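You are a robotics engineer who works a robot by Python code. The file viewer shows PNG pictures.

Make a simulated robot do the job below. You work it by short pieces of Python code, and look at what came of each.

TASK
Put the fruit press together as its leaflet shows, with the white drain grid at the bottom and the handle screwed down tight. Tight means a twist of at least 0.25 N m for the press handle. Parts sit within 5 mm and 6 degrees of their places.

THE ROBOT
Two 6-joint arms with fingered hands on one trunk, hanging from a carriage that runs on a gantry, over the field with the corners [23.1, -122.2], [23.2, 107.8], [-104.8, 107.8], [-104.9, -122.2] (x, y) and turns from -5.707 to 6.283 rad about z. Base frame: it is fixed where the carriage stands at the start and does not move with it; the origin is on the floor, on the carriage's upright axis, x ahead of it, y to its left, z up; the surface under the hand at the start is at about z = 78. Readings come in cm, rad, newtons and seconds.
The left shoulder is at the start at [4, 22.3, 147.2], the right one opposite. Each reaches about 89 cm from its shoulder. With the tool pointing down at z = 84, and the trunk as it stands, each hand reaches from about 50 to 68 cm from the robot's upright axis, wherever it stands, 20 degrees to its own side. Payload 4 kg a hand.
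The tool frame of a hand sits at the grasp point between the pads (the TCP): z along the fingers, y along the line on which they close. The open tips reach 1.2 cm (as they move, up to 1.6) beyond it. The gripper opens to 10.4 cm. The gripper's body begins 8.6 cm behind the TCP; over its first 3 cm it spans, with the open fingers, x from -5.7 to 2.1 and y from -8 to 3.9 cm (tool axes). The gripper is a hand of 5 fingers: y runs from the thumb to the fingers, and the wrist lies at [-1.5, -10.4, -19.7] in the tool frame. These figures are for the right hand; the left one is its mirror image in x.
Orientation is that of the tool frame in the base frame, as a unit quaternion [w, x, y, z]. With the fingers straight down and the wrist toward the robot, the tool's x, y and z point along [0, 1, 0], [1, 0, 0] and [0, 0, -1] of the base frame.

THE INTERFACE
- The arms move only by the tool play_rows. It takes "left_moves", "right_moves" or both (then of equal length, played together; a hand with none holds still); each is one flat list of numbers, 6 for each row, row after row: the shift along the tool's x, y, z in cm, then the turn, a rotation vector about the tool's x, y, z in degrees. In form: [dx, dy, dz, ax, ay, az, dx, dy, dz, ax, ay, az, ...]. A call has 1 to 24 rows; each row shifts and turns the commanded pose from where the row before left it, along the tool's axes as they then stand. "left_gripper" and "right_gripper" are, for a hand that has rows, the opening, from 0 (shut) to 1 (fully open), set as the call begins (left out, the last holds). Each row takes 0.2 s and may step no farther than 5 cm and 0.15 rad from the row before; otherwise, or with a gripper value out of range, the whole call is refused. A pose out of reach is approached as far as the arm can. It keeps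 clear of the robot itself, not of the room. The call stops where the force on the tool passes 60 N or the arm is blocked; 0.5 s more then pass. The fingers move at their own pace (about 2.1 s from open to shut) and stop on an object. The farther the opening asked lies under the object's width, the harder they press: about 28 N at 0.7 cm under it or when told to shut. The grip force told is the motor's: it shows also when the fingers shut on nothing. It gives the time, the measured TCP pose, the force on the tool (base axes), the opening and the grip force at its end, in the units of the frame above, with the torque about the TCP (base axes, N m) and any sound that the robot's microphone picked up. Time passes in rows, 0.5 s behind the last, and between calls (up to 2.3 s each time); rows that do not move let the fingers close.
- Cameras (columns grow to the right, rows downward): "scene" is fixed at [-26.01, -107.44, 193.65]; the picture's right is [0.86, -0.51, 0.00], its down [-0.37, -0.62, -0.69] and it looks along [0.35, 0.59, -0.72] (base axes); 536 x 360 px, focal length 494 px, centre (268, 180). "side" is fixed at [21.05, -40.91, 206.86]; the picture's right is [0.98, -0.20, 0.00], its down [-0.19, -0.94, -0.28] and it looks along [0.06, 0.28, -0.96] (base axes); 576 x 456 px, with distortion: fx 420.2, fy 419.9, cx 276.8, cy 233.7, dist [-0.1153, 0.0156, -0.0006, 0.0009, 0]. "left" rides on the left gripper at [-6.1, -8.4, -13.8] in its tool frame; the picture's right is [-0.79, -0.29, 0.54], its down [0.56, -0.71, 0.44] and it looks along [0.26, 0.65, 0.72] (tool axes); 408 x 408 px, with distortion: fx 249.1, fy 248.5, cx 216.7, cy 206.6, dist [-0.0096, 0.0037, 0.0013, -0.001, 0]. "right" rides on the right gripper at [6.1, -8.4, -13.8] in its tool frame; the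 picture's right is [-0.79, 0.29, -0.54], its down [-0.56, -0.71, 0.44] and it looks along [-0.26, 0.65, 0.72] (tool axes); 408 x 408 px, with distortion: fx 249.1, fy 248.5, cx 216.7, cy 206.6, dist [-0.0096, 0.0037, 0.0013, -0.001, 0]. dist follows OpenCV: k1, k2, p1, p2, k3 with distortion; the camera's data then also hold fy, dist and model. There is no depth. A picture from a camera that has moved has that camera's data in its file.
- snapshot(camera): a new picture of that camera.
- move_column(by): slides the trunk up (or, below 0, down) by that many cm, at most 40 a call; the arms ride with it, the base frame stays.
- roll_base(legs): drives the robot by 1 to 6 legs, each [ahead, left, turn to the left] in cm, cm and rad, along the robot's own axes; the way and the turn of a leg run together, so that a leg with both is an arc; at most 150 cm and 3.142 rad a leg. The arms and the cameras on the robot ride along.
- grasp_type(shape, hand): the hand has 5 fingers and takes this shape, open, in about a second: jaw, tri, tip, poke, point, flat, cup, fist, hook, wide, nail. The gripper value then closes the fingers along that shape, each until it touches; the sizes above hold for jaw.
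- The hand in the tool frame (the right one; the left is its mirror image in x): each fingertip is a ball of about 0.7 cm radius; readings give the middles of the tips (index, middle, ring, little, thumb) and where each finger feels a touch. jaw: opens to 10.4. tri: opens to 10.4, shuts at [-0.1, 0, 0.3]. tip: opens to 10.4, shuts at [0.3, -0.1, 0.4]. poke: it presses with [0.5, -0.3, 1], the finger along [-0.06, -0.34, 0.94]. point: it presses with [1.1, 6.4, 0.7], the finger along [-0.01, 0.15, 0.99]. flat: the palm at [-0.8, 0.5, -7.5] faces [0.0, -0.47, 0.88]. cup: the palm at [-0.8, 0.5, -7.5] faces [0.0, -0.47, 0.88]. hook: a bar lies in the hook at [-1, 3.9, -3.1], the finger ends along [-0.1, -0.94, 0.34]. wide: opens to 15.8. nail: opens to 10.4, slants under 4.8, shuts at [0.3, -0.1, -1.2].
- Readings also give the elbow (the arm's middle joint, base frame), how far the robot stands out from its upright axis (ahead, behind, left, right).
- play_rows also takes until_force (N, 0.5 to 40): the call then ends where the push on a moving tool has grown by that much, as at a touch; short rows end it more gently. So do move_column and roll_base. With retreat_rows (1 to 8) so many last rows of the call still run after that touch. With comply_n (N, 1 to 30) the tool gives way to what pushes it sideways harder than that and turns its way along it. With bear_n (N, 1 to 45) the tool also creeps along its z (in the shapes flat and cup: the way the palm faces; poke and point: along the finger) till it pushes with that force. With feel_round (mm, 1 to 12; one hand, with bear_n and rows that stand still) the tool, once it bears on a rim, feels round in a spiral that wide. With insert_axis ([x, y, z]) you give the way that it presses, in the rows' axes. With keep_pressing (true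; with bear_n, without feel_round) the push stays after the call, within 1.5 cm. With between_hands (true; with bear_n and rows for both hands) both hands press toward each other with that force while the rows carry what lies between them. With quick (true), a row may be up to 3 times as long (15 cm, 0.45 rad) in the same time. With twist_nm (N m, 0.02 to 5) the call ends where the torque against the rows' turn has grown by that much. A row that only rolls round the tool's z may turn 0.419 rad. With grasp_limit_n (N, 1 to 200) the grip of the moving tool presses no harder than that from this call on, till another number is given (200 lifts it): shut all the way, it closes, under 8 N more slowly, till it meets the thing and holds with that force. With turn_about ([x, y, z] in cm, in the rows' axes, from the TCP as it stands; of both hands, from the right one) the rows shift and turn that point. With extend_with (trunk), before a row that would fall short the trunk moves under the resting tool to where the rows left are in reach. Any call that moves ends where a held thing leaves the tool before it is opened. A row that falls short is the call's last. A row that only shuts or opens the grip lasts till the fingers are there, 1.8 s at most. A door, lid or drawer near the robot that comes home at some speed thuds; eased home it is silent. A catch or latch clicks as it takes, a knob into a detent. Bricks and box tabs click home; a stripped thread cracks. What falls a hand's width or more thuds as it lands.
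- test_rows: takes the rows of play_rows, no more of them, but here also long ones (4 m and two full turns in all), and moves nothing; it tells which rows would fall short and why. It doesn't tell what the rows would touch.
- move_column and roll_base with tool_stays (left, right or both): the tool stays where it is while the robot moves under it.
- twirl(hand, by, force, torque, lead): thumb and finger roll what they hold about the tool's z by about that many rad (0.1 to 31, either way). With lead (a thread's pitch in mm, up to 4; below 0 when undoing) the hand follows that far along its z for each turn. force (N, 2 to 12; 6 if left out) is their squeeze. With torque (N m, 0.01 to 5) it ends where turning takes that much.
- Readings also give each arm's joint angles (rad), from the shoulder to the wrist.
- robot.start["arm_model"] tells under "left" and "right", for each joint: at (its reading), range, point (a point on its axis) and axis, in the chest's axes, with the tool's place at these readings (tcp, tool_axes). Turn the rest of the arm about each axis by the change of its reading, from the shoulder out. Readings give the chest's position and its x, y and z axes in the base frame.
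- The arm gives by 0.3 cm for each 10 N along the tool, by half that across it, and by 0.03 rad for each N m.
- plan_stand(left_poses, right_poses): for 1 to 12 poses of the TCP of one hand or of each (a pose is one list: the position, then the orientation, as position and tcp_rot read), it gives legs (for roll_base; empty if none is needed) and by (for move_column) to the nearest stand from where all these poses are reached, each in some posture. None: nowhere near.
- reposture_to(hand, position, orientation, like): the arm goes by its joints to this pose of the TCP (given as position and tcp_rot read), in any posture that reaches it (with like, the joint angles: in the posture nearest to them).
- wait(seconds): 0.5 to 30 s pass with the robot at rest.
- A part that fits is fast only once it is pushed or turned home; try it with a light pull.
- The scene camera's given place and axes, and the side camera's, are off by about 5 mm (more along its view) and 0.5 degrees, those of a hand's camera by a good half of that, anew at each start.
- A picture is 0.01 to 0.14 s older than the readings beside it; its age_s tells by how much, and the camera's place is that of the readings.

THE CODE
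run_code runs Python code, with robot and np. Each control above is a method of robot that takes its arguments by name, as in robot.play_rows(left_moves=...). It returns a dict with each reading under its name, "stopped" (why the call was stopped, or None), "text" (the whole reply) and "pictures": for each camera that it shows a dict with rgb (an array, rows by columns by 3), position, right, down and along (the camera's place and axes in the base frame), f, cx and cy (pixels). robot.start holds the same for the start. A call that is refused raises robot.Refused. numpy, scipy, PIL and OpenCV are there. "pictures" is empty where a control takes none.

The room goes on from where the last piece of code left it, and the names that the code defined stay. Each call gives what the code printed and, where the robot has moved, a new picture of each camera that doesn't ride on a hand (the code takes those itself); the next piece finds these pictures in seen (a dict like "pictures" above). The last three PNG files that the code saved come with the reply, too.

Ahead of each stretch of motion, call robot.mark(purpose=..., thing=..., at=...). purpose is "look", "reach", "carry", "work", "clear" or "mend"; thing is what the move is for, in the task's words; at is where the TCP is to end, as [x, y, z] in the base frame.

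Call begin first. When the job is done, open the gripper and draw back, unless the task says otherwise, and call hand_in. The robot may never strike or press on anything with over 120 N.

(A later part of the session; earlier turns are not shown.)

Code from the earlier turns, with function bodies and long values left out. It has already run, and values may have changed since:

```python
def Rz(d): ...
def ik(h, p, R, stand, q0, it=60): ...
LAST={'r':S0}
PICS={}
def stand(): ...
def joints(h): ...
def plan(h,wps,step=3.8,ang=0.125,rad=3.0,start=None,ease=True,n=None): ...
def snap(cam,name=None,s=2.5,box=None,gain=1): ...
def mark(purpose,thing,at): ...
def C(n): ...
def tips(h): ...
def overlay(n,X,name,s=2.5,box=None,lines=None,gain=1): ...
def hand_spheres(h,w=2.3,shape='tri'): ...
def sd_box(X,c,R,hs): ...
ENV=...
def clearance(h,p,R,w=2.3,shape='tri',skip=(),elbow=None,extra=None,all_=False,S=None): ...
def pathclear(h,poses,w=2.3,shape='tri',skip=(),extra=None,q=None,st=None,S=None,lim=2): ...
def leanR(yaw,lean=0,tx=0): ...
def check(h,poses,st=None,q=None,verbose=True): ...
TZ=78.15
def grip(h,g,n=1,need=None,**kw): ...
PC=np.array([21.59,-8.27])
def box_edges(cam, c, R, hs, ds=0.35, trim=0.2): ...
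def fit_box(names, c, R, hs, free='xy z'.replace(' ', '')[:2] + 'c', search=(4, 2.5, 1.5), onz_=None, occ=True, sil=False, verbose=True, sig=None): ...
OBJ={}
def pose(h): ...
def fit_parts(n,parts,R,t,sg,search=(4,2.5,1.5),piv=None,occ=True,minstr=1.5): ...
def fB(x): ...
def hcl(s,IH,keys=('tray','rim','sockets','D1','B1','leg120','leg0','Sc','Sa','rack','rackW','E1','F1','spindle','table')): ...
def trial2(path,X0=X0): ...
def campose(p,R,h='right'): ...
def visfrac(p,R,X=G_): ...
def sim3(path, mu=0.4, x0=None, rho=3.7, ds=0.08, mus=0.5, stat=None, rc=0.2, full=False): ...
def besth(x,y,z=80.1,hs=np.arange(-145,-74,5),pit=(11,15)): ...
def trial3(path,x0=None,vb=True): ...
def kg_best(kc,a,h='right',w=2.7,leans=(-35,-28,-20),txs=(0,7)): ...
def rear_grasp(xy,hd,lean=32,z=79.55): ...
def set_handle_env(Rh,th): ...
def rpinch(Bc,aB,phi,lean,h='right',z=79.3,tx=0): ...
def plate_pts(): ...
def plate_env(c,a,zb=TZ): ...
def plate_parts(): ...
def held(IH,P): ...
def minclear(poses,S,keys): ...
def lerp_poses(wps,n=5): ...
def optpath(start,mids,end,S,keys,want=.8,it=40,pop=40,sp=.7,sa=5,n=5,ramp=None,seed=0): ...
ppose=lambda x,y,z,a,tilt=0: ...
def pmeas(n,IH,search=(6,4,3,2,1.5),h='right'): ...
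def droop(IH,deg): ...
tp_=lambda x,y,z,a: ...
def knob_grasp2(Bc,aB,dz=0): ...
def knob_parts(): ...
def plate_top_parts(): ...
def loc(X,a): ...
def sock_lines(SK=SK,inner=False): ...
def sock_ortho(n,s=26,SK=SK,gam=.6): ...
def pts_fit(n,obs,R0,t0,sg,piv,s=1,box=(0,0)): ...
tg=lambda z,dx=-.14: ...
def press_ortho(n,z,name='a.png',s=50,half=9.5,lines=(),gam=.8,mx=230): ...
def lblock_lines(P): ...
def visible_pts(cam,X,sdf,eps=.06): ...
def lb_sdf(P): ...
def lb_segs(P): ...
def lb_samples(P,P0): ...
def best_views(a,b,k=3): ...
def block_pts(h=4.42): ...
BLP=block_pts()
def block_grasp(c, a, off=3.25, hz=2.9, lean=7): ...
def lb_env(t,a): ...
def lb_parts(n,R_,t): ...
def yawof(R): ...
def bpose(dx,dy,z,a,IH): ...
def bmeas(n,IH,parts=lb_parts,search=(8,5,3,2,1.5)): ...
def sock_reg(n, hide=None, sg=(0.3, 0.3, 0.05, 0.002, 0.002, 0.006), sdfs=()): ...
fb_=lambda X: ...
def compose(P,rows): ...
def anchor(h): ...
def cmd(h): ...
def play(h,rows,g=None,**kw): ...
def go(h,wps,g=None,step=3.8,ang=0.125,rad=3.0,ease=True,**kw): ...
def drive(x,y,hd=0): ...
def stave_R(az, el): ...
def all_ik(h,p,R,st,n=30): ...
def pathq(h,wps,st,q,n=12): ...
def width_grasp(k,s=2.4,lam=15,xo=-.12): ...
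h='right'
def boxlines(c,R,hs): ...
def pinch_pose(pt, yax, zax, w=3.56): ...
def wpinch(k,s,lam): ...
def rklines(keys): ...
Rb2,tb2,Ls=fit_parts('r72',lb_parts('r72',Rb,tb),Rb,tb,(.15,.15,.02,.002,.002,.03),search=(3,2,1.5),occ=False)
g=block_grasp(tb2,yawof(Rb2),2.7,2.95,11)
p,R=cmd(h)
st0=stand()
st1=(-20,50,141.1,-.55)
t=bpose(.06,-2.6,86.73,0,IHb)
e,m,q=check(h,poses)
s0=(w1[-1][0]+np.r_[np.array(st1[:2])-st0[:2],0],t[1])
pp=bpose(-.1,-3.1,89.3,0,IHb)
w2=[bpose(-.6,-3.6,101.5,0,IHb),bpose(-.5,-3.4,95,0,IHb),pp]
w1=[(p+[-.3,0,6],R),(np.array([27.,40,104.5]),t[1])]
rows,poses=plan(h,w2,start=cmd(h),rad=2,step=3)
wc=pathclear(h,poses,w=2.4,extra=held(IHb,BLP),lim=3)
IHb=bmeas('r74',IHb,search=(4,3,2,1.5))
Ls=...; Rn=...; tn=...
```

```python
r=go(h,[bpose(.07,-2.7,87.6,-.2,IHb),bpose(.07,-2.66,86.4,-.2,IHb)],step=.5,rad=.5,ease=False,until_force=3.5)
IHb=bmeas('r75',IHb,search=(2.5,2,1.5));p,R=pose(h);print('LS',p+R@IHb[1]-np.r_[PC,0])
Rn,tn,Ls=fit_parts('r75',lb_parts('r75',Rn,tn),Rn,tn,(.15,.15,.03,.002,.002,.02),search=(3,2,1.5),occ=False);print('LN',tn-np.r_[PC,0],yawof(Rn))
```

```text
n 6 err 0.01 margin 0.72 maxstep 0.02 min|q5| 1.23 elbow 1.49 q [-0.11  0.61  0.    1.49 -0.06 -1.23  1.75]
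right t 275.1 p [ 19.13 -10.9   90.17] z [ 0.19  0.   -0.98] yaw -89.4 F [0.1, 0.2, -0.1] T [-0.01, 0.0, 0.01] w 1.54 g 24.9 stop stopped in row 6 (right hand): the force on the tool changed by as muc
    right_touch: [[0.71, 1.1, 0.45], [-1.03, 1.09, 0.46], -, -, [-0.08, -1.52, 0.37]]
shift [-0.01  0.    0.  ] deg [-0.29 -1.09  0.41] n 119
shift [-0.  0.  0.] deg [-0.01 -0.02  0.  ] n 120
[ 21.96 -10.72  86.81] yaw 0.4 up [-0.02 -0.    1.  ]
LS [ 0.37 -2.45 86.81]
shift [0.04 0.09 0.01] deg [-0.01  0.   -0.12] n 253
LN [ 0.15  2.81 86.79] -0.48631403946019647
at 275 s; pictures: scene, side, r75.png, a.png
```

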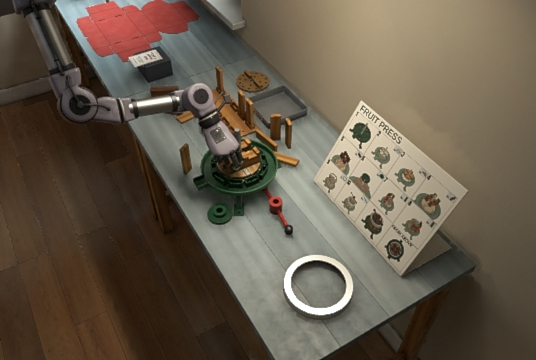

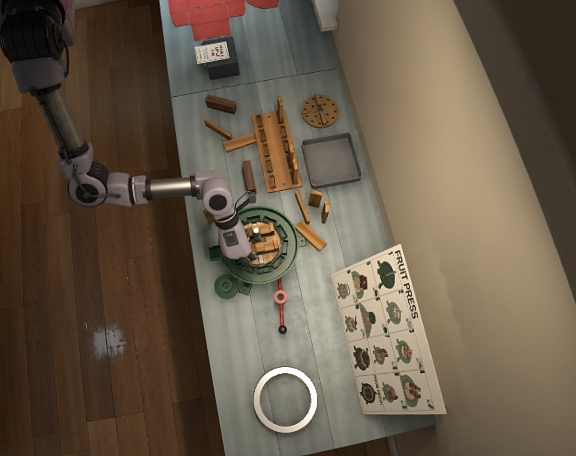

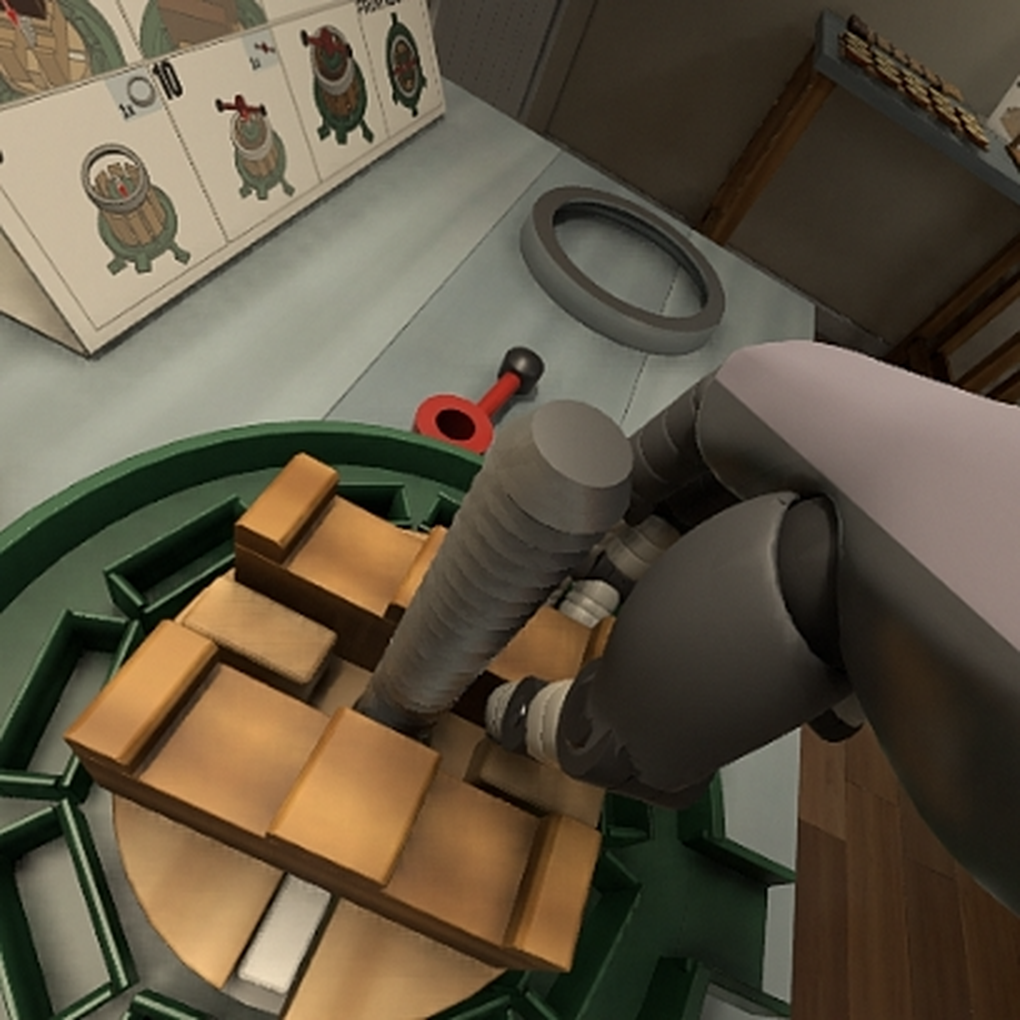

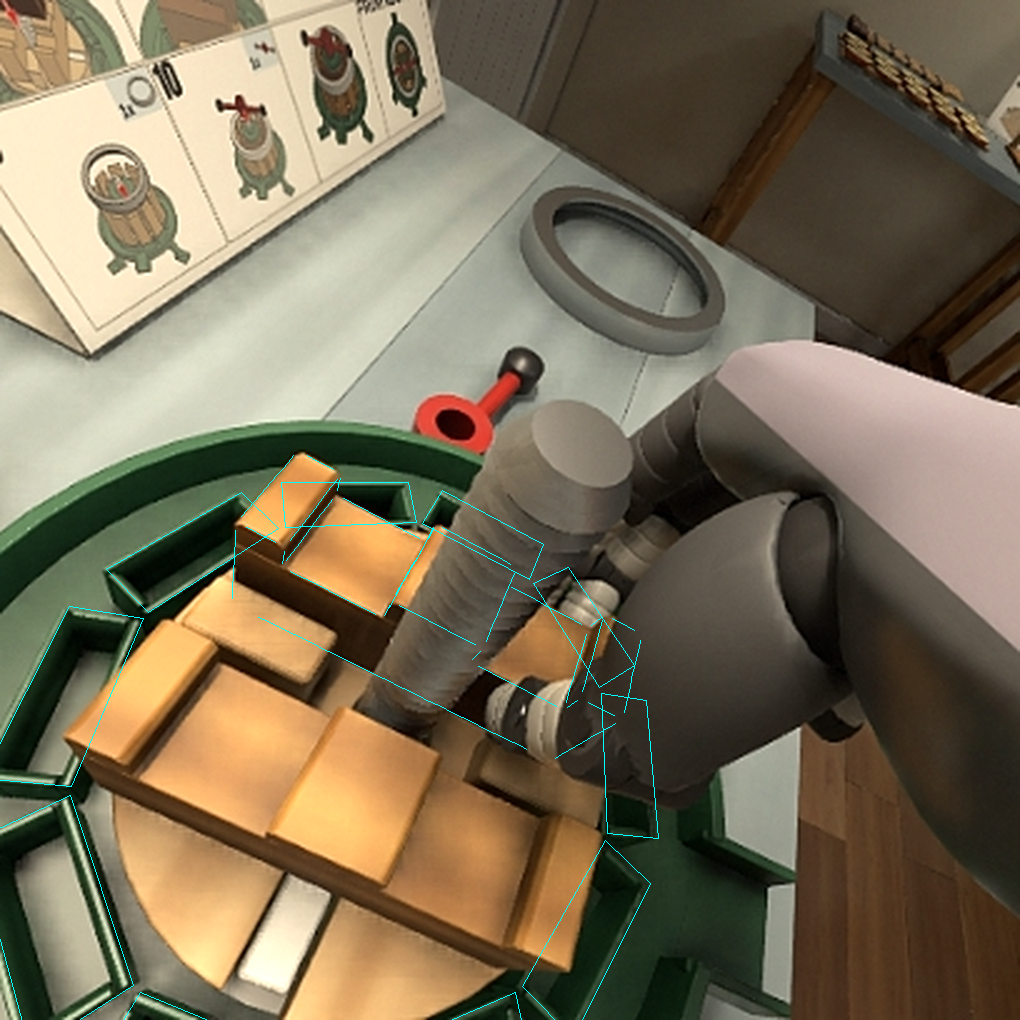

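```python
def lb_parts_occ(n,R_,t,sdfs):
    cam=C(n)['position'];o=[]
    for k,s in lb_parts(n,R_,t):
        X=s@R_.T+t;d=cam-X;d/=np.linalg.norm(d,axis=1,keepdims=True);v=np.ones(len(s),bool)
        for f,m in sdfs:
            for tt in np.arange(.5,16,.3): v&=f(X+d*tt)>m
        if v.sum()>=3:o.append((k,s[v]))
    return o
sd=[(ENV['spindle'],.25),(ENV['plateA'],.05),(ENV['plateB'],.05)]
for n in('r75','r74'):
    c=PICS[n];Rb,tb=c['tR']@IHb[0],c['tp']+c['tR']@IHb[1]
    if n=='r75': Rb=Rz(0);tb[2]=86.78
    Rb,tb,Ls=fit_parts(n,lb_parts_occ(n,Rb,tb,sd),Rb,tb,(.2,.2,.02 if n=='r75' else .05,.004,.004,.03),search=(3,2,1.5),occ=False);print(n,tb-np.r_[PC,0],yawof(Rb),'in hand',c['tR'].T@(tb-c['tp']))
    print('sock',sock_reg(n,sdfs=(ENV['LN'],lb_env(tb,0)))[0])
    if n=='r75': overlay(n,None,'a.png',5,(70,160,280,320),Ls,1.1);LS_=tb,Rb
print(LAST['r']['right_position'],pose(h)[0],bpose(.07,-2.66,86.8,-.2,IHb)[0])
```

```text
shift [-0.05 -0.01  0.  ] deg [ 0.03 -0.09 -0.1 ] n 109
r75 [ 0.31 -2.46 86.78] -0.09579029515271487 in hand [ 2.07 -0.14  3.86]
shift [ 0.06  0.05 -0.15] deg [-0.    0.01 -0.17] n 165
sock [ 0.06  0.05 -0.15]
shift [-0.01  0.01 -0.02] deg [ 0.03  0.03 -0.05] n 116
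r74 [ 0.15 -2.93 89.07] 0.3860491080189725 in hand [ 2.11 -0.16  3.86]
shift [ 0.05 -0.05 -0.12] deg [-0.    0.01 -0.04] n 137
sock [ 0.05 -0.05 -0.12]
[18.98, -10.97, 90.24] [ 19.13 -10.9   90.17] [ 18.9  -11.08  90.22]
at 275 s; pictures: a.png
```

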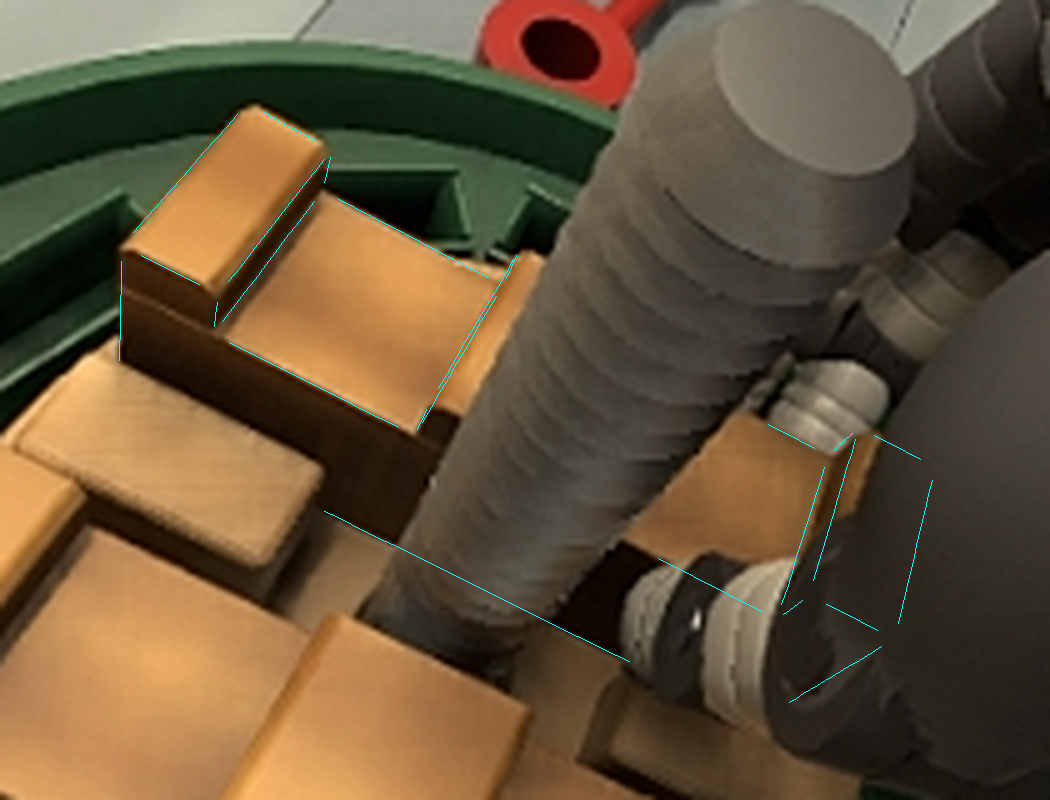

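```python
p,R=cmd(h)
r=go(h,[(p+[-.12,-.07,.15],R),(p+[-.24,-.14,.12],R),(p+[-.22,-.13,-.02],R)],step=.2,rad=0,ease=False)
def two(n):
    global Rn,tn
    snap('right',n);c=PICS[n];tb=c['tp']+c['tR']@np.array([2.08,-.14,3.86]);tb[2]=86.78;Rb=Rz(0)
    Rb,tb,Ls=fit_parts(n,lb_parts_occ(n,Rb,tb,sd),Rb,tb,(.2,.2,.02,.004,.004,.03),search=(3,2,1.5),occ=False)
    Rn,tn,L2_=fit_parts(n,lb_parts(n,Rn,tn),Rn,tn,(.15,.15,.02,.002,.002,.02),search=(3,2,1.5),occ=False)
    s=sock_reg(n,sdfs=(ENV['LN'],lb_env(tb,0)))[0]
    print('LS',tb-np.r_[PC,0],'%.2f'%yawof(Rb),'LN',tn-np.r_[PC,0],'%.2f'%yawof(Rn),'sock',s);overlay(n,None,'a.png',2.5,None,Ls+L2_,1.1);return Rb,tb
Rs_,ts_=two('r76')
```

```text
n 3 err 0.00 margin 0.76 maxstep 0.01 min|q5| 1.24 elbow 1.50 q [-0.12  0.62  0.    1.5  -0.05 -1.24  1.75]
right t 276.0 p [ 18.85 -11.01  90.23] z [ 0.2   0.   -0.98] yaw -89.3 F [1.0, 0.1, 1.3] T [0.01, -0.04, -0.01] w 1.54 g 24.9 stop 
    right_touch: [[0.73, 1.06, 0.39], [-0.96, 1.14, 0.41], -, -, [-0.03, -1.48, 0.41]]
   meas-cmd [-0.06  0.01  0.09] [-0.   -0.04  0.09]
shift [ 0.01 -0.03  0.01] deg [ 0.03 -0.09 -0.2 ] n 92
shift [-0.03  0.01  0.02] deg [ 0.05 -0.    0.15] n 269
shift [ 0.07  0.06 -0.13] deg [ 0.02  0.02 -0.06] n 139
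LS [ 0.06 -2.6  86.79] -0.20 LN [ 0.12  2.82 86.81] -0.33 sock [ 0.07  0.06 -0.13]
at 276 s; pictures: scene, side, r76.png, a.png
```

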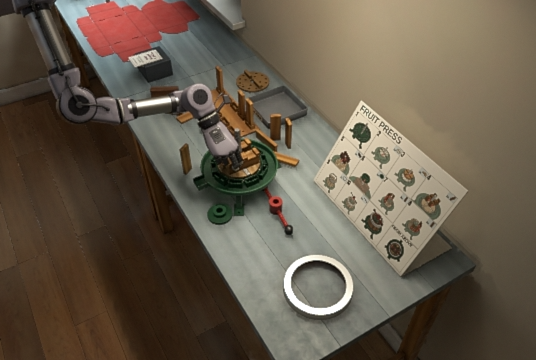

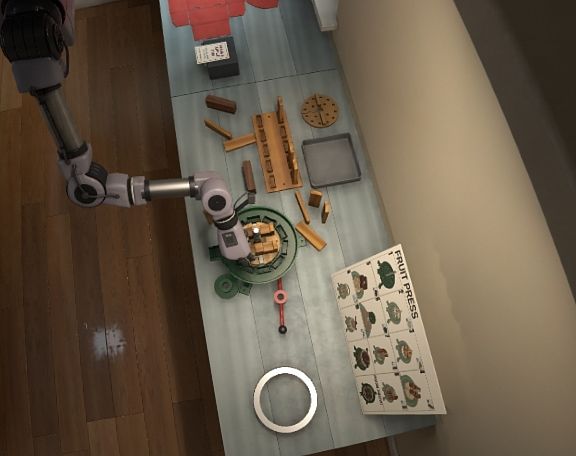

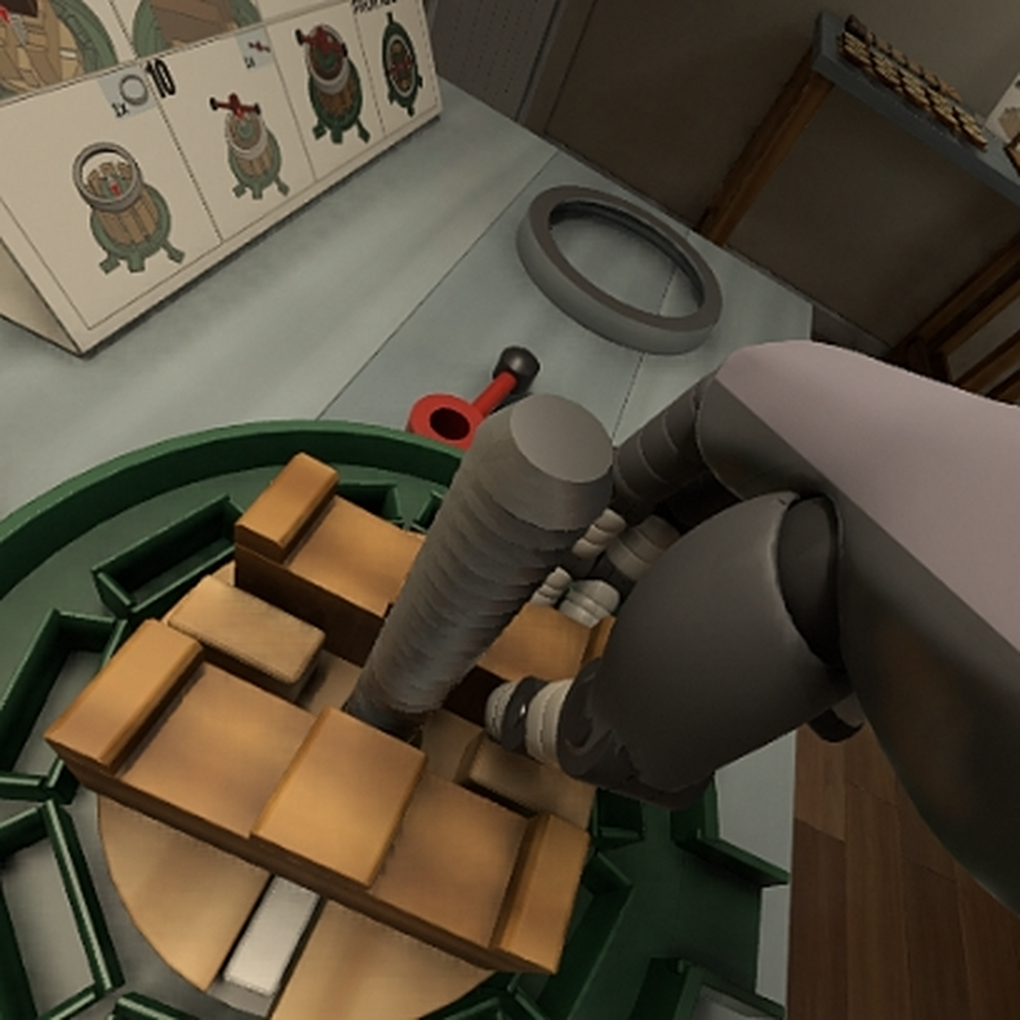

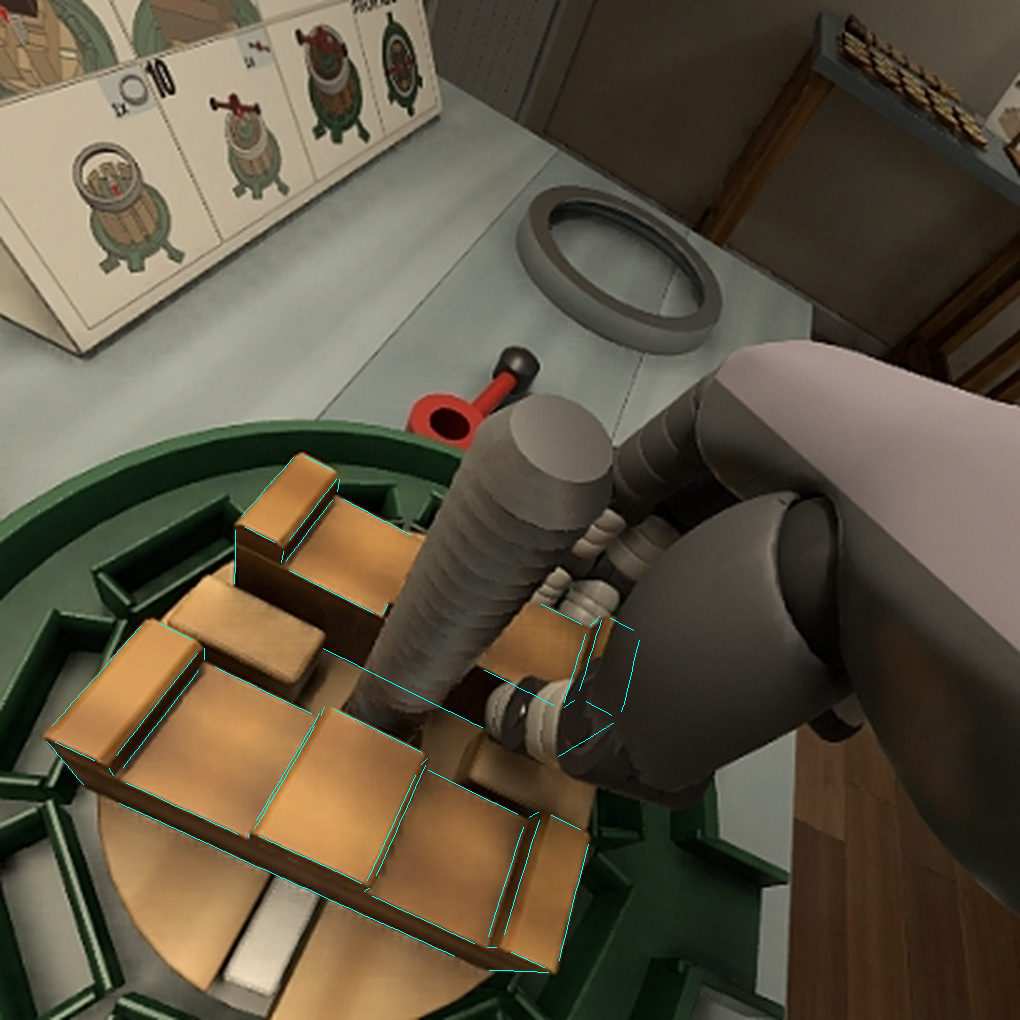

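```python
LNc=np.r_[PC+[.06,2.75],86.75];LSc=np.r_[PC+[.0,-2.65],86.75]
ENV['LN']=lb_env(LNc,-.3);ENV['LS']=lb_env(LSc,-.2)
DZ=86.75+3.45;DH=np.array([5.17,1.28,2.21])
DP=np.array([[x,y,z,.1] for x in np.linspace(-5.1,5.1,11) for y in(-1.19,1.19) for z in(.1,2.2,4.3)])
c1=np.r_[OBJ['D1'][0][:2],TZ]
ENV['DE']=lambda X:sd_box(X,np.r_[PC+[2.63,0],DZ+2.21],Rz(90),DH)
for off,hz,lean in[(2.7,3.4,11),(3.1,3.4,8),(2.4,3.4,14),(3.1,3.5,14),(3.4,3.5,5),(3.4,3.5,10)]:
    g=block_grasp(c1,90.4,off,hz,lean);IHd=(g[1].T@Rz(90.4),g[1].T@(c1-g[0]));t=bpose(2.63,0,DZ,90,IHd);t2=bpose(-2.57,0,DZ,90,IHd)
    print(off,hz,lean,'E',clearance(h,*t,w=2.2,all_=1.5,skip=('DE',)),clearance(h,*t,w=3.1,all_=1.5,skip=('DE',)),'W',clearance(h,*t2,w=2.2,all_=1.5),clearance(h,*t2,w=3.1,all_=1.5))
del ENV['DE']
```

```text
2.7 3.4 11 E {'spindle': (1.03, 16), 'LS': (1.44, 4)} {'spindle': (0.94, 16), 'LS': (1.44, 4)} W {'spindle': (0.35, 1), 'LS': (1.44, 4), 'DE': (0.49, 5)} {'spindle': (0.35, 0), 'LS': (1.44, 4), 'DE': (0.05, 5)}
3.1 3.4 8 E {'spindle': (1.32, 18), 'LS': (1.49, 4)} {'spindle': (1.33, 16), 'LS': (1.49, 4)} W {'spindle': (0.66, 1), 'LS': (1.5, 4), 'DE': (0.51, 5)} {'spindle': (0.71, 1), 'LS': (1.5, 4), 'DE': (0.07, 5)}
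2.4 3.4 14 E {'spindle': (0.74, 16), 'LS': (1.39, 4)} {'spindle': (0.64, 16), 'LS': (1.39, 4)} W {'spindle': (0.14, 1), 'LS': (1.39, 4), 'DE': (0.48, 5)} {'spindle': (0.06, 0), 'LS': (1.39, 4), 'DE': (0.04, 5)}
3.1 3.5 14 E {'spindle': (1.42, 16), 'LS': (1.49, 4)} {'spindle': (1.34, 16), 'LS': (1.49, 4)} W {'spindle': (0.83, 1), 'LS': (1.49, 4), 'DE': (0.5, 5)} {'spindle': (0.75, 0), 'LS': (1.49, 4), 'DE': (0.06, 5)}
3.4 3.5 5 E {'spindle': (1.36, 19)} {'spindle': (1.4, 19)} W {'spindle': (0.88, 1), 'DE': (0.55, 5)} {'spindle': (0.93, 1), 'DE': (0.14, 5)}
3.4 3.5 10 E {} {} W {'spindle': (1.02, 1), 'DE': (0.52, 5)} {'spindle': (1.04, 0), 'DE': (0.09, 5)}
at 276 s; pictures: none, as the robot has not moved
```

```python
p,R=cmd(h)
g=block_grasp(c1,90.4,3.0,3.4,10);pre=(g[0]-g[1][:,2]*5,g[1])
w=[(p-R[:,2]*4+[-.2,0,0],R),(p-R[:,2]*12+[-.5,0,0],leanR(-85,11)),(np.array([17.5,2,101.5]),leanR(-45,10)),(pre[0]+[0,0,6],g[1]),pre]
rows,poses=plan(h,w,start=cmd(h));check(h,poses);wc=pathclear(h,poses[:3],w=3.1,lim=2);wc=pathclear(h,poses[3:],w=4.3,lim=3)
```

```text
n 18 err 24.60 margin 0.00 maxstep 0.38 min|q5| 0.50 elbow 1.59 q [-1.15  2.34  0.    1.63 -0.91 -0.63  3.  ]
clear {'spindle': (1.4, 'sph16', 'row0'), 'LN': (1.28, 'sph16', 'row0'), 'LS': (0.42, 'sph4', 'row0')}
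clear {'spindle': (2.09, 'sph0', 'row2')}
at 276 s; pictures: none, as the robot has not moved
```

```python
w=[(p-R[:,2]*5+[-.2,0,0],R),(np.array([16.3,-6,95.5]),leanR(-88,11)),(np.array([18.5,6,94]),leanR(-55,10)),(pre[0]+[0,0,3],leanR(-10,10)),pre]
rows,poses=plan(h,w,start=cmd(h),rad=2);check(h,poses);wc=pathclear(h,poses[:3],w=3.1,lim=2);wc=pathclear(h,poses[2:],w=4.3,lim=3)
q=joints(h)
for P_ in poses: q,e,m,el=ik(h,*P_,stand(),q);print(np.round(q,2),end=' ')
```

```text
n 17 err 0.00 margin 0.53 maxstep 0.17 min|q5| 0.90 elbow 1.58 q [-0.17  0.45  0.    1.73  0.58 -0.9   0.06]
clear {'spindle': (1.37, 'sph16', 'row0'), 'LN': (1.28, 'sph16', 'row0'), 'LS': (0.41, 'sph4', 'row0')}
clear {'spindle': (1.76, 'sph2', 'row1'), 'LS': (2.95, 'sph4', 'row0'), 'LN': (2.36, 'sph4', 'row2')}
[-0.16  0.67  0.    1.58 -0.   -1.29  1.77] [-0.24  0.75  0.    1.74  0.05 -1.38  1.83] [-0.28  0.7   0.    1.84 -0.   -1.44  1.82] [-0.29  0.64  0.    1.89 -0.05 -1.41  1.72] [-0.3   0.59  0.    1.92 -0.09 -1.36  1.61] [-0.31  0.53  0.    1.95 -0.11 -1.32  1.49] [-0.31  0.47  0.    1.97 -0.12 -1.27  1.36] [-0.31  0.43  0.    1.98 -0.12 -1.22  1.23] [-0.3   0.43  0.    1.97 -0.07 -1.15  1.12] [-0.3   0.43  0.    1.95 -0.01 -1.09  1.  ] [-0.29  0.43  0.    1.93  0.07 -1.04  0.87] [-0.27  0.43  0.    1.91  0.15 -1.    0.73] [-0.25  0.44  0.    1.89  0.24 -0.97  0.58] [-0.22  0.44  0.    1.86  0.34 -0.95  0.42] [-0.19  0.44  0.    1.81  0.45 -0.93  0.25] [-0.18  0.45  0.    1.76  0.54 -0.9   0.12] [-0.17  0.45  0.    1.73  0.58 -0.9   0.06]
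at 276 s; pictures: none, as the robot has not moved
```

```python
mark('clear','light block',w[0][0])
grip(h,.295,1);print(LAST['r']['right_width'],LAST['r']['right_touch'] if 'right_touch' in LAST['r'] else None)
play(h,rows[:3])
mark('reach','dark block',g[0])
play(h,rows[3:],.42)
snap('right','r77')
c,R_,hs=fit_box(['r77'],np.r_[c1[:2],TZ+2.21],Rz(90.4),DH,free='xyclwh',onz_=TZ,search=(3,2,1.5),occ=False,sig=[.2,.2,.03,.05,.03,.05])
overlay('r77',None,'a.png',2.5,None,boxlines(c,R_,hs),1.5)
```

```text
right t 277.5 p [ 18.81 -11.    90.21] z [ 0.19  0.   -0.98] yaw -89.3 F [-0.4, 0.1, 1.1] T [0.03, 0.02, 0.0] w 3.32 g 0.0 stop 
    right_touch: [-, -, -, -, [-0.64, -2.76, 1.12]]
   meas-cmd [-0.07  0.02  0.02] [0.06 0.03 0.04]
3.32 [None, None, None, None, [-0.64, -2.76, 1.12]]
right t 278.7 p [16.54 -6.34 95.51] z [ 0.19  0.   -0.98] yaw -87.9 F [0.9, -0.8, 0.1] T [0.01, 0.04, 0.0] w 3.04 g 0.1 stop 
   meas-cmd [0.02 0.06 0.1 ] [-0.25  0.04 -0.43]
right t 281.9 p [22.93 11.89 86.68] z [-0.    0.17 -0.99] yaw 0.4 F [0.1, 0.4, -0.2] T [-0.02, 0.04, 0.02] w 4.19 g 0.0 stop 
   meas-cmd [-0.1   0.03 -0.18] [-0.31 -0.    0.09]
c [22.84 15.65 80.39] yaw 90.6 size [10.3   2.52  4.49] n 108 med 0.13
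at 282 s; pictures: scene, side, r77.png, a.png
```

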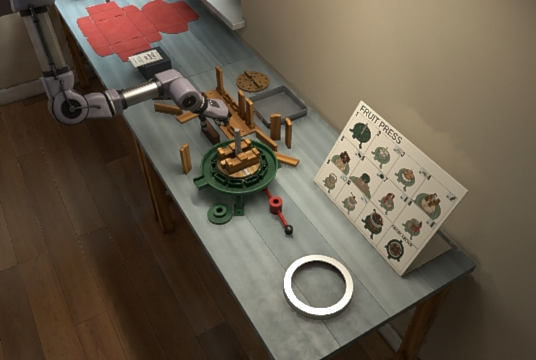

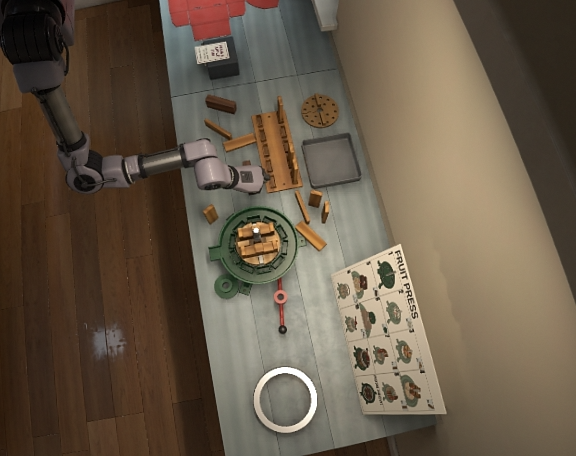

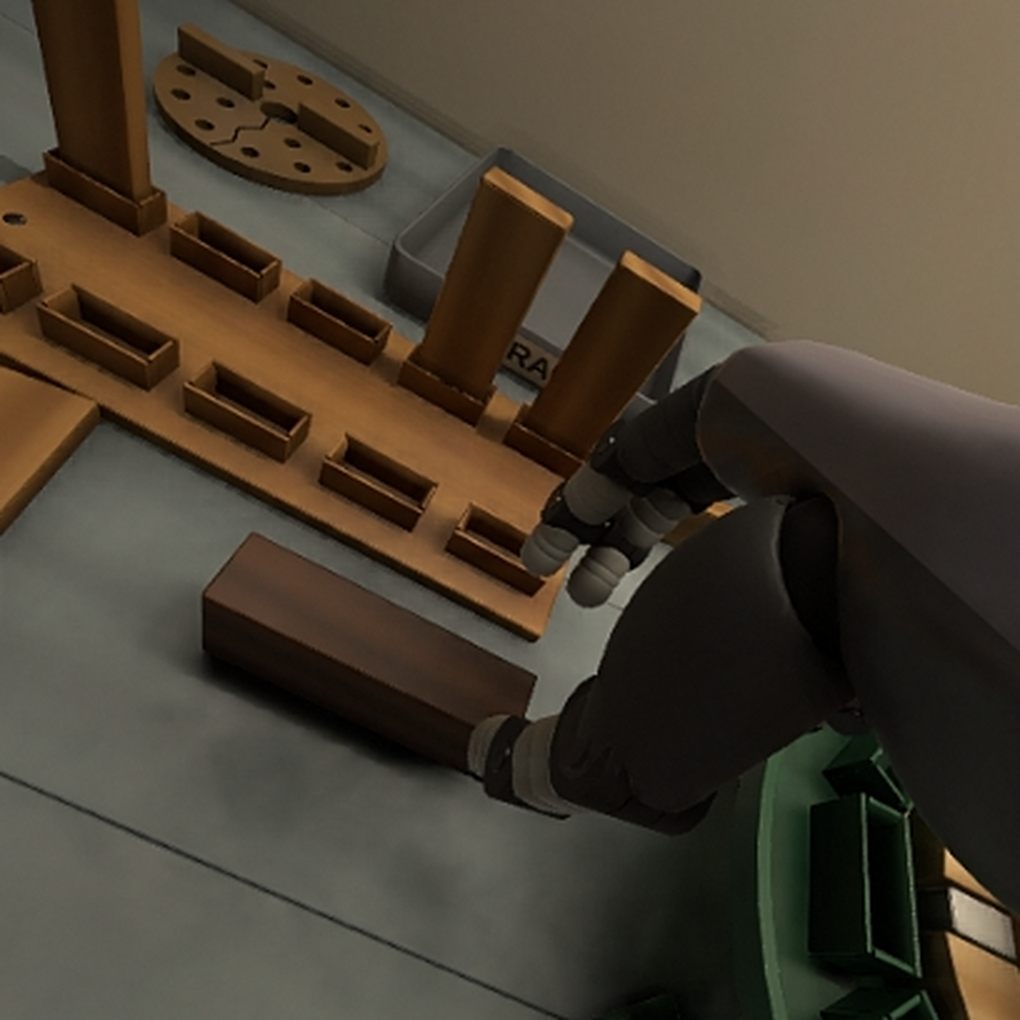

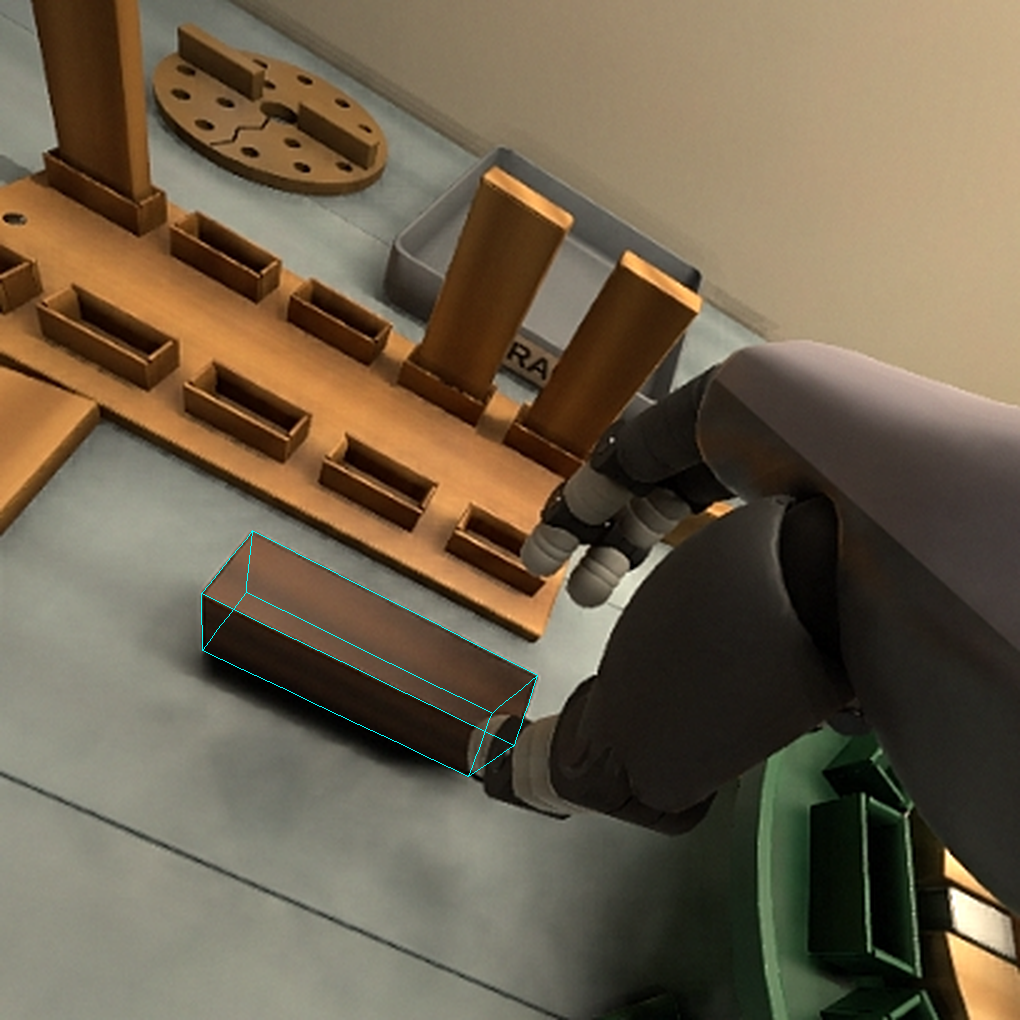

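```python
c1=np.r_[c[:2],TZ];a1=yawof(R_);DH=np.array([5.17,1.27,2.23])
g=block_grasp(c1,a1,3.0,3.45,10);g=(g[0]+g[1]@[0,.08,0],g[1])
print(clearance(h,*g,w=4.2,all_=2))
go(h,[g],step=1.6)
r=grip(h,0,3,need=10,grasp_limit_n=25)
print((tips(h)[[0,1,4]]-c1)@Rz(a1))
p,R=pose(h);IHd=(R.T@Rz(a1),R.T@(c1-p));ENV.pop('D1',None)
def d_parts(n,R_,t,sdfs=None):
    cam=C(n)['position'];o=[]
    for Pu,s_ in box_edges(cam,t+R_[:,2]*DH[2],R_,DH,.25):
        s=Pu*DH+[0,0,DH[2]];X=s@R_.T+t;d=cam-X;d/=np.linalg.norm(d,axis=1,keepdims=True);v=np.ones(len(s),bool)
        for f,m in (sdfs or [(ENV['spindle'],.25),(ENV['LN'],.02),(ENV['LS'],.02)]+([(ENV['DE'],.05)] if 'DE' in ENV else [])):
            for tt in np.arange(.3,16,.3): v&=f(X+d*tt)>m
        if v.sum()>=3:o.append(('line',s[v]))
    return o
IHd=bmeas('r78',IHd,d_parts,search=(4,3,2,1.5))
```

```text
{'D1': (0.68, 16)}
n 5 err 0.00 margin 0.77 maxstep 0.05 min|q5| 0.81 elbow 1.57 q [-0.13  0.37  0.    1.57  0.58 -0.81 -0.06]
right t 283.2 p [22.92 12.51 82.04] z [-0.    0.17 -0.99] yaw 0.3 F [-0.4, -0.1, 0.3] T [0.01, -0.03, 0.0] w 4.19 g 0.1 stop 
   meas-cmd [-0.03 -0.07  0.07] [-0.42  0.08 -0.28]
right t 284.9 p [22.94 12.51 82.06] z [-0.    0.17 -0.99] yaw 0.3 F [0.0, 0.7, 0.0] T [0.01, 0.01, -0.02] w 1.7 g 25.5 stop 
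    right_touch: [[0.77, 1.2, 0.39], [-1.0, 1.17, 0.44], -, -, [-0.03, -1.38, 0.28]]
   meas-cmd [-0.01 -0.05  0.07] [-0.28  0.04 -0.22]
[[-2.41 -1.57  3.65]
 [-4.07 -1.7   3.36]
 [-3.08  1.75  3.59]]
shift [ 0.   -0.05  0.03] deg [ 0.03  0.69 -0.32] n 118
shift [-0.01 -0.01  0.02] deg [ 0.03 -0.03  0.03] n 118
[22.8  15.6  78.21] yaw 90.3 up [ 0.01 -0.    1.  ]
at 285 s; pictures: scene, side, r78.png, a.png
```

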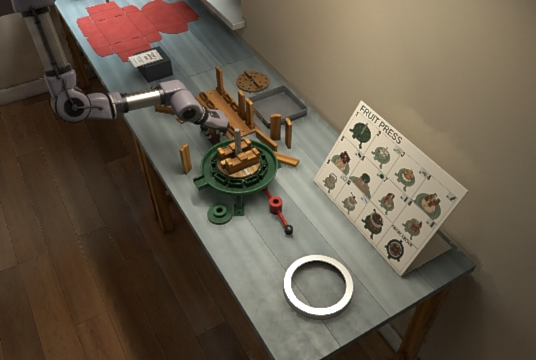

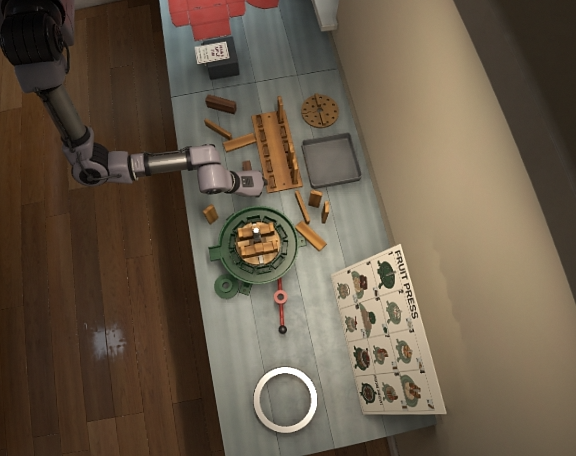

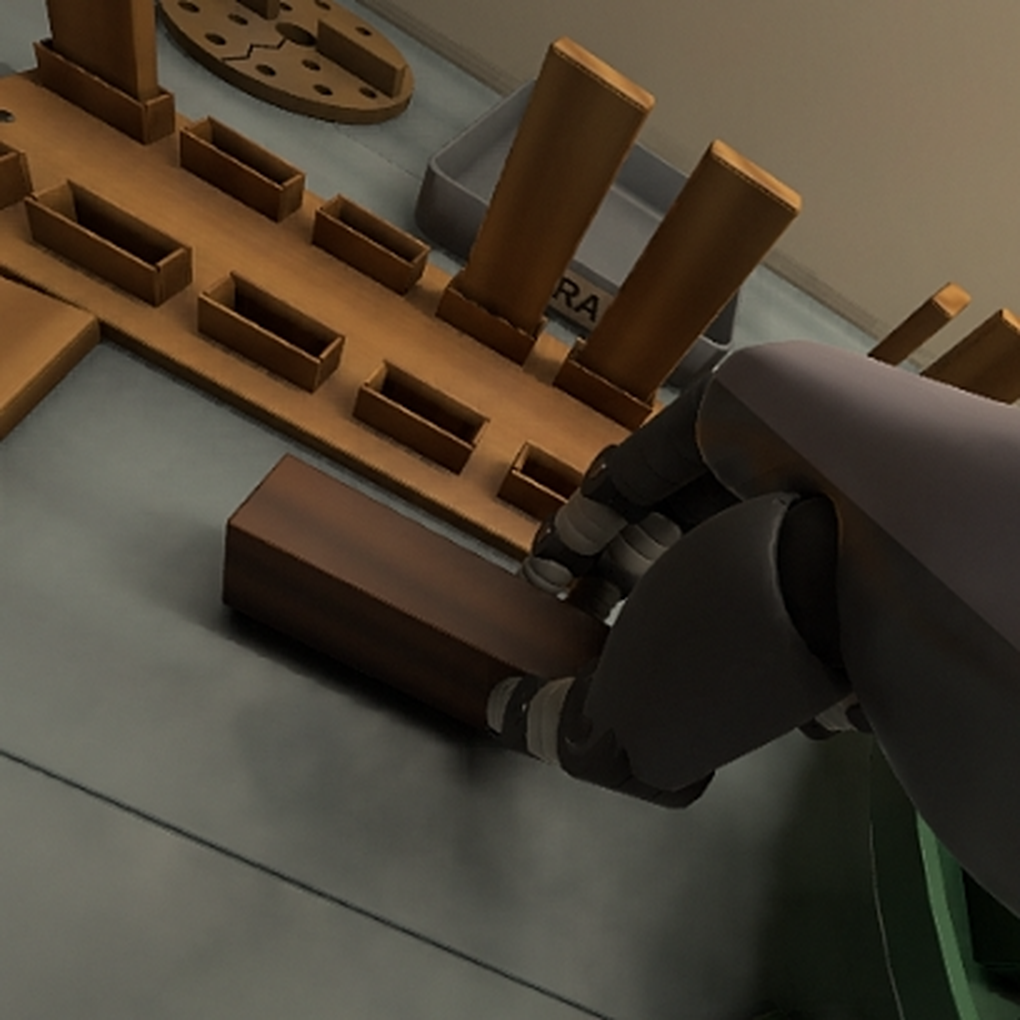

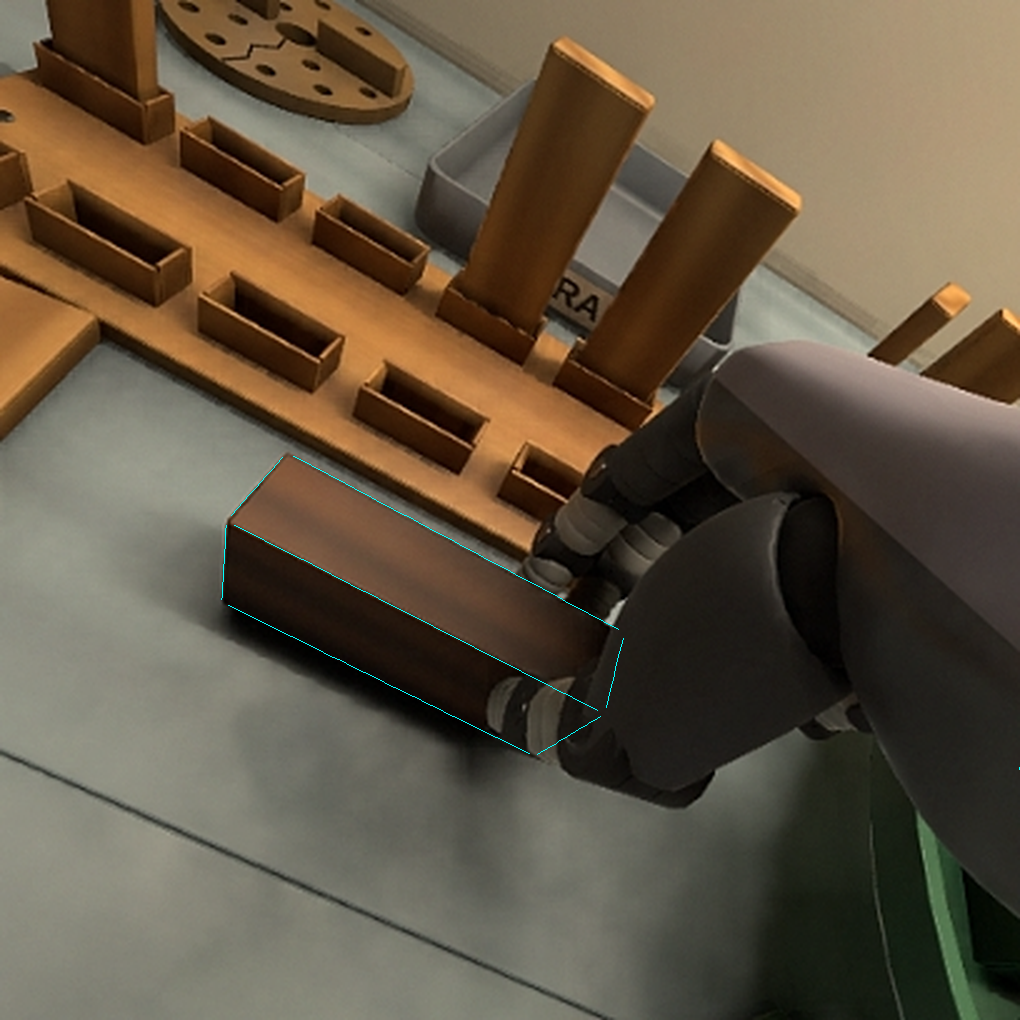

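```python
p,R=cmd(h)
t=bpose(2.63,0,DZ,89.5,IHd)
w=[(p+[.3,0,7],R),bpose(3.8,13,96.5,90,IHd),bpose(3.8,1,97.6,90,IHd),bpose(3.3,-.6,96,90,IHd),bpose(2.75,-.05,91.9,89.5,IHd)]
rows,poses=plan(h,w,start=cmd(h),rad=2,step=3.3);e,m,q=check(h,poses);wc=pathclear(h,poses,w=2.2,extra=held(IHd,DP),lim=2.5)
print(np.round(minclear(poses,np.vstack([hand_spheres(h,2.2),held(IHd,DP)]),['spindle']),2))
q=joints(h)
for P_ in poses: q,e,m,el=ik(h,*P_,stand(),q);print(np.round(q,2),end=' ')
```

```text
n 14 err 0.01 margin 0.66 maxstep 0.14 min|q5| 0.78 elbow 1.34 q [-0.02  1.01  0.    1.34  1.37 -0.83 -0.3 ]
clear {'table': (1.74, 'sph37', 'row0'), 'spindle': (0.56, 'sph70', 'row13'), 'LN': (0.73, 'sph91', 'row13'), 'LS': (0.73, 'sph55', 'row13')}
[12.39 12.38 11.41  9.59  8.44  7.07  6.1   5.32  2.87  1.17  1.05  1.04  0.7   0.56]
[-0.14  0.39  0.    1.64  0.57 -0.84 -0.01] [-0.16  0.43  0.    1.74  0.56 -0.91  0.07] [-0.17  0.51  0.    1.82  0.59 -0.95  0.13] [-0.17  0.61  0.    1.84  0.66 -0.95  0.17] [-0.18  0.71  0.    1.85  0.74 -0.94  0.21] [-0.18  0.83  0.    1.86  0.82 -0.92  0.25] [-0.19  0.94  0.    1.85  0.92 -0.88  0.27] [-0.19  1.04  0.    1.8   1.03 -0.82  0.24] [-0.19  1.1   0.    1.72  1.16 -0.78  0.14] [-0.15  1.14  0.    1.62  1.28 -0.78  0.02] [-0.09  1.14  0.    1.51  1.39 -0.81 -0.12] [-0.04  1.08  0.    1.39  1.41 -0.84 -0.25] [-0.03  1.03  0.    1.36  1.39 -0.83 -0.29] [-0.02  1.01  0.    1.34  1.37 -0.83 -0.3 ]
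at 285 s; pictures: none, as the robot has not moved
```

```python
mark('carry','dark block',t[0])
go(h,w,rad=2,step=3.3)
IHd=bmeas('r79',IHd,d_parts,search=(4,3,2,1.5))
def lights(n,IHd,show_=True):
    c=PICS[n];Rd,td=c['tR']@IHd[0],c['tp']+c['tR']@IHd[1];fd=lambda X:sd_box(X,td+Rd[:,2]*DH[2],Rd,DH);o=[];LL=[]
    for nm,t0,a0 in(('LN',LNc,-.3),('LS',LSc,-.2)):
        sdd=[(ENV['spindle'],.25),(fd,.1),(ENV['plateA'],.03),(ENV['plateB'],.03),(ENV['LS' if nm=='LN' else 'LN'],.05)]+([(ENV['DE'],.05)] if 'DE' in ENV else [])
        try:
            Rb,tb,Ls=fit_parts(n,lb_parts_occ(n,Rz(a0),t0,sdd),Rz(a0),t0,(.2,.2,.04,.003,.003,.02),search=(3,2,1.5),occ=False);LL+=Ls;o.append((Rb,tb));print(nm,tb-np.r_[PC,0],'%.2f'%yawof(Rb))
        except Exception as e: print(nm,e);o.append(None)
    print('dark',td-np.r_[PC,0],'%.2f'%yawof(Rd),Rd[:,2]);overlay(n,None,'b.png',2.5,None,LL+boxlines(td+Rd[:,2]*DH[2],Rd,DH),1.2);return o
LL=lights('r79',IHd)
```

```text
n 14 err 0.01 margin 0.66 maxstep 0.14 min|q5| 0.78 elbow 1.34 q [-0.02  1.01  0.    1.34  1.37 -0.83 -0.3 ]
right t 288.2 p [ 24.2  -11.43  95.63] z [ 0.01  0.16 -0.99] yaw -0.7 F [-0.1, 0.7, -1.7] T [-0.02, -0.02, -0.02] w 1.62 g 24.7 stop 
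    right_touch: [[0.75, 1.22, 0.5], [-1.07, 1.24, 0.4], -, -, [0.06, -1.36, 0.27]]
   meas-cmd [-0.19 -0.02 -0.13] [-0.12  0.1  -0.16]
shift [-0.03  0.01 -0.  ] deg [-2.3   0.23 -1.97] n 92
shift [-0.01  0.02  0.01] deg [-0.32  0.07 -0.19] n 91
[24.21 -8.5  91.64] yaw 87.2 up [0.01 0.05 1.  ]
shift [-0.02 -0.04 -0.  ] deg [ 0.14 -0.03  0.53] n 196
LN [ 0.04  2.71 86.75] 0.23
shift [-0.12 -0.12  0.01] deg [0.02 0.05 0.13] n 174
LS [-0.12 -2.77 86.76] -0.07
dark [ 2.62 -0.23 91.64] 87.18 [0.01 0.05 1.  ]
at 288 s; pictures: scene, side, r79.png, a.png, b.png
```

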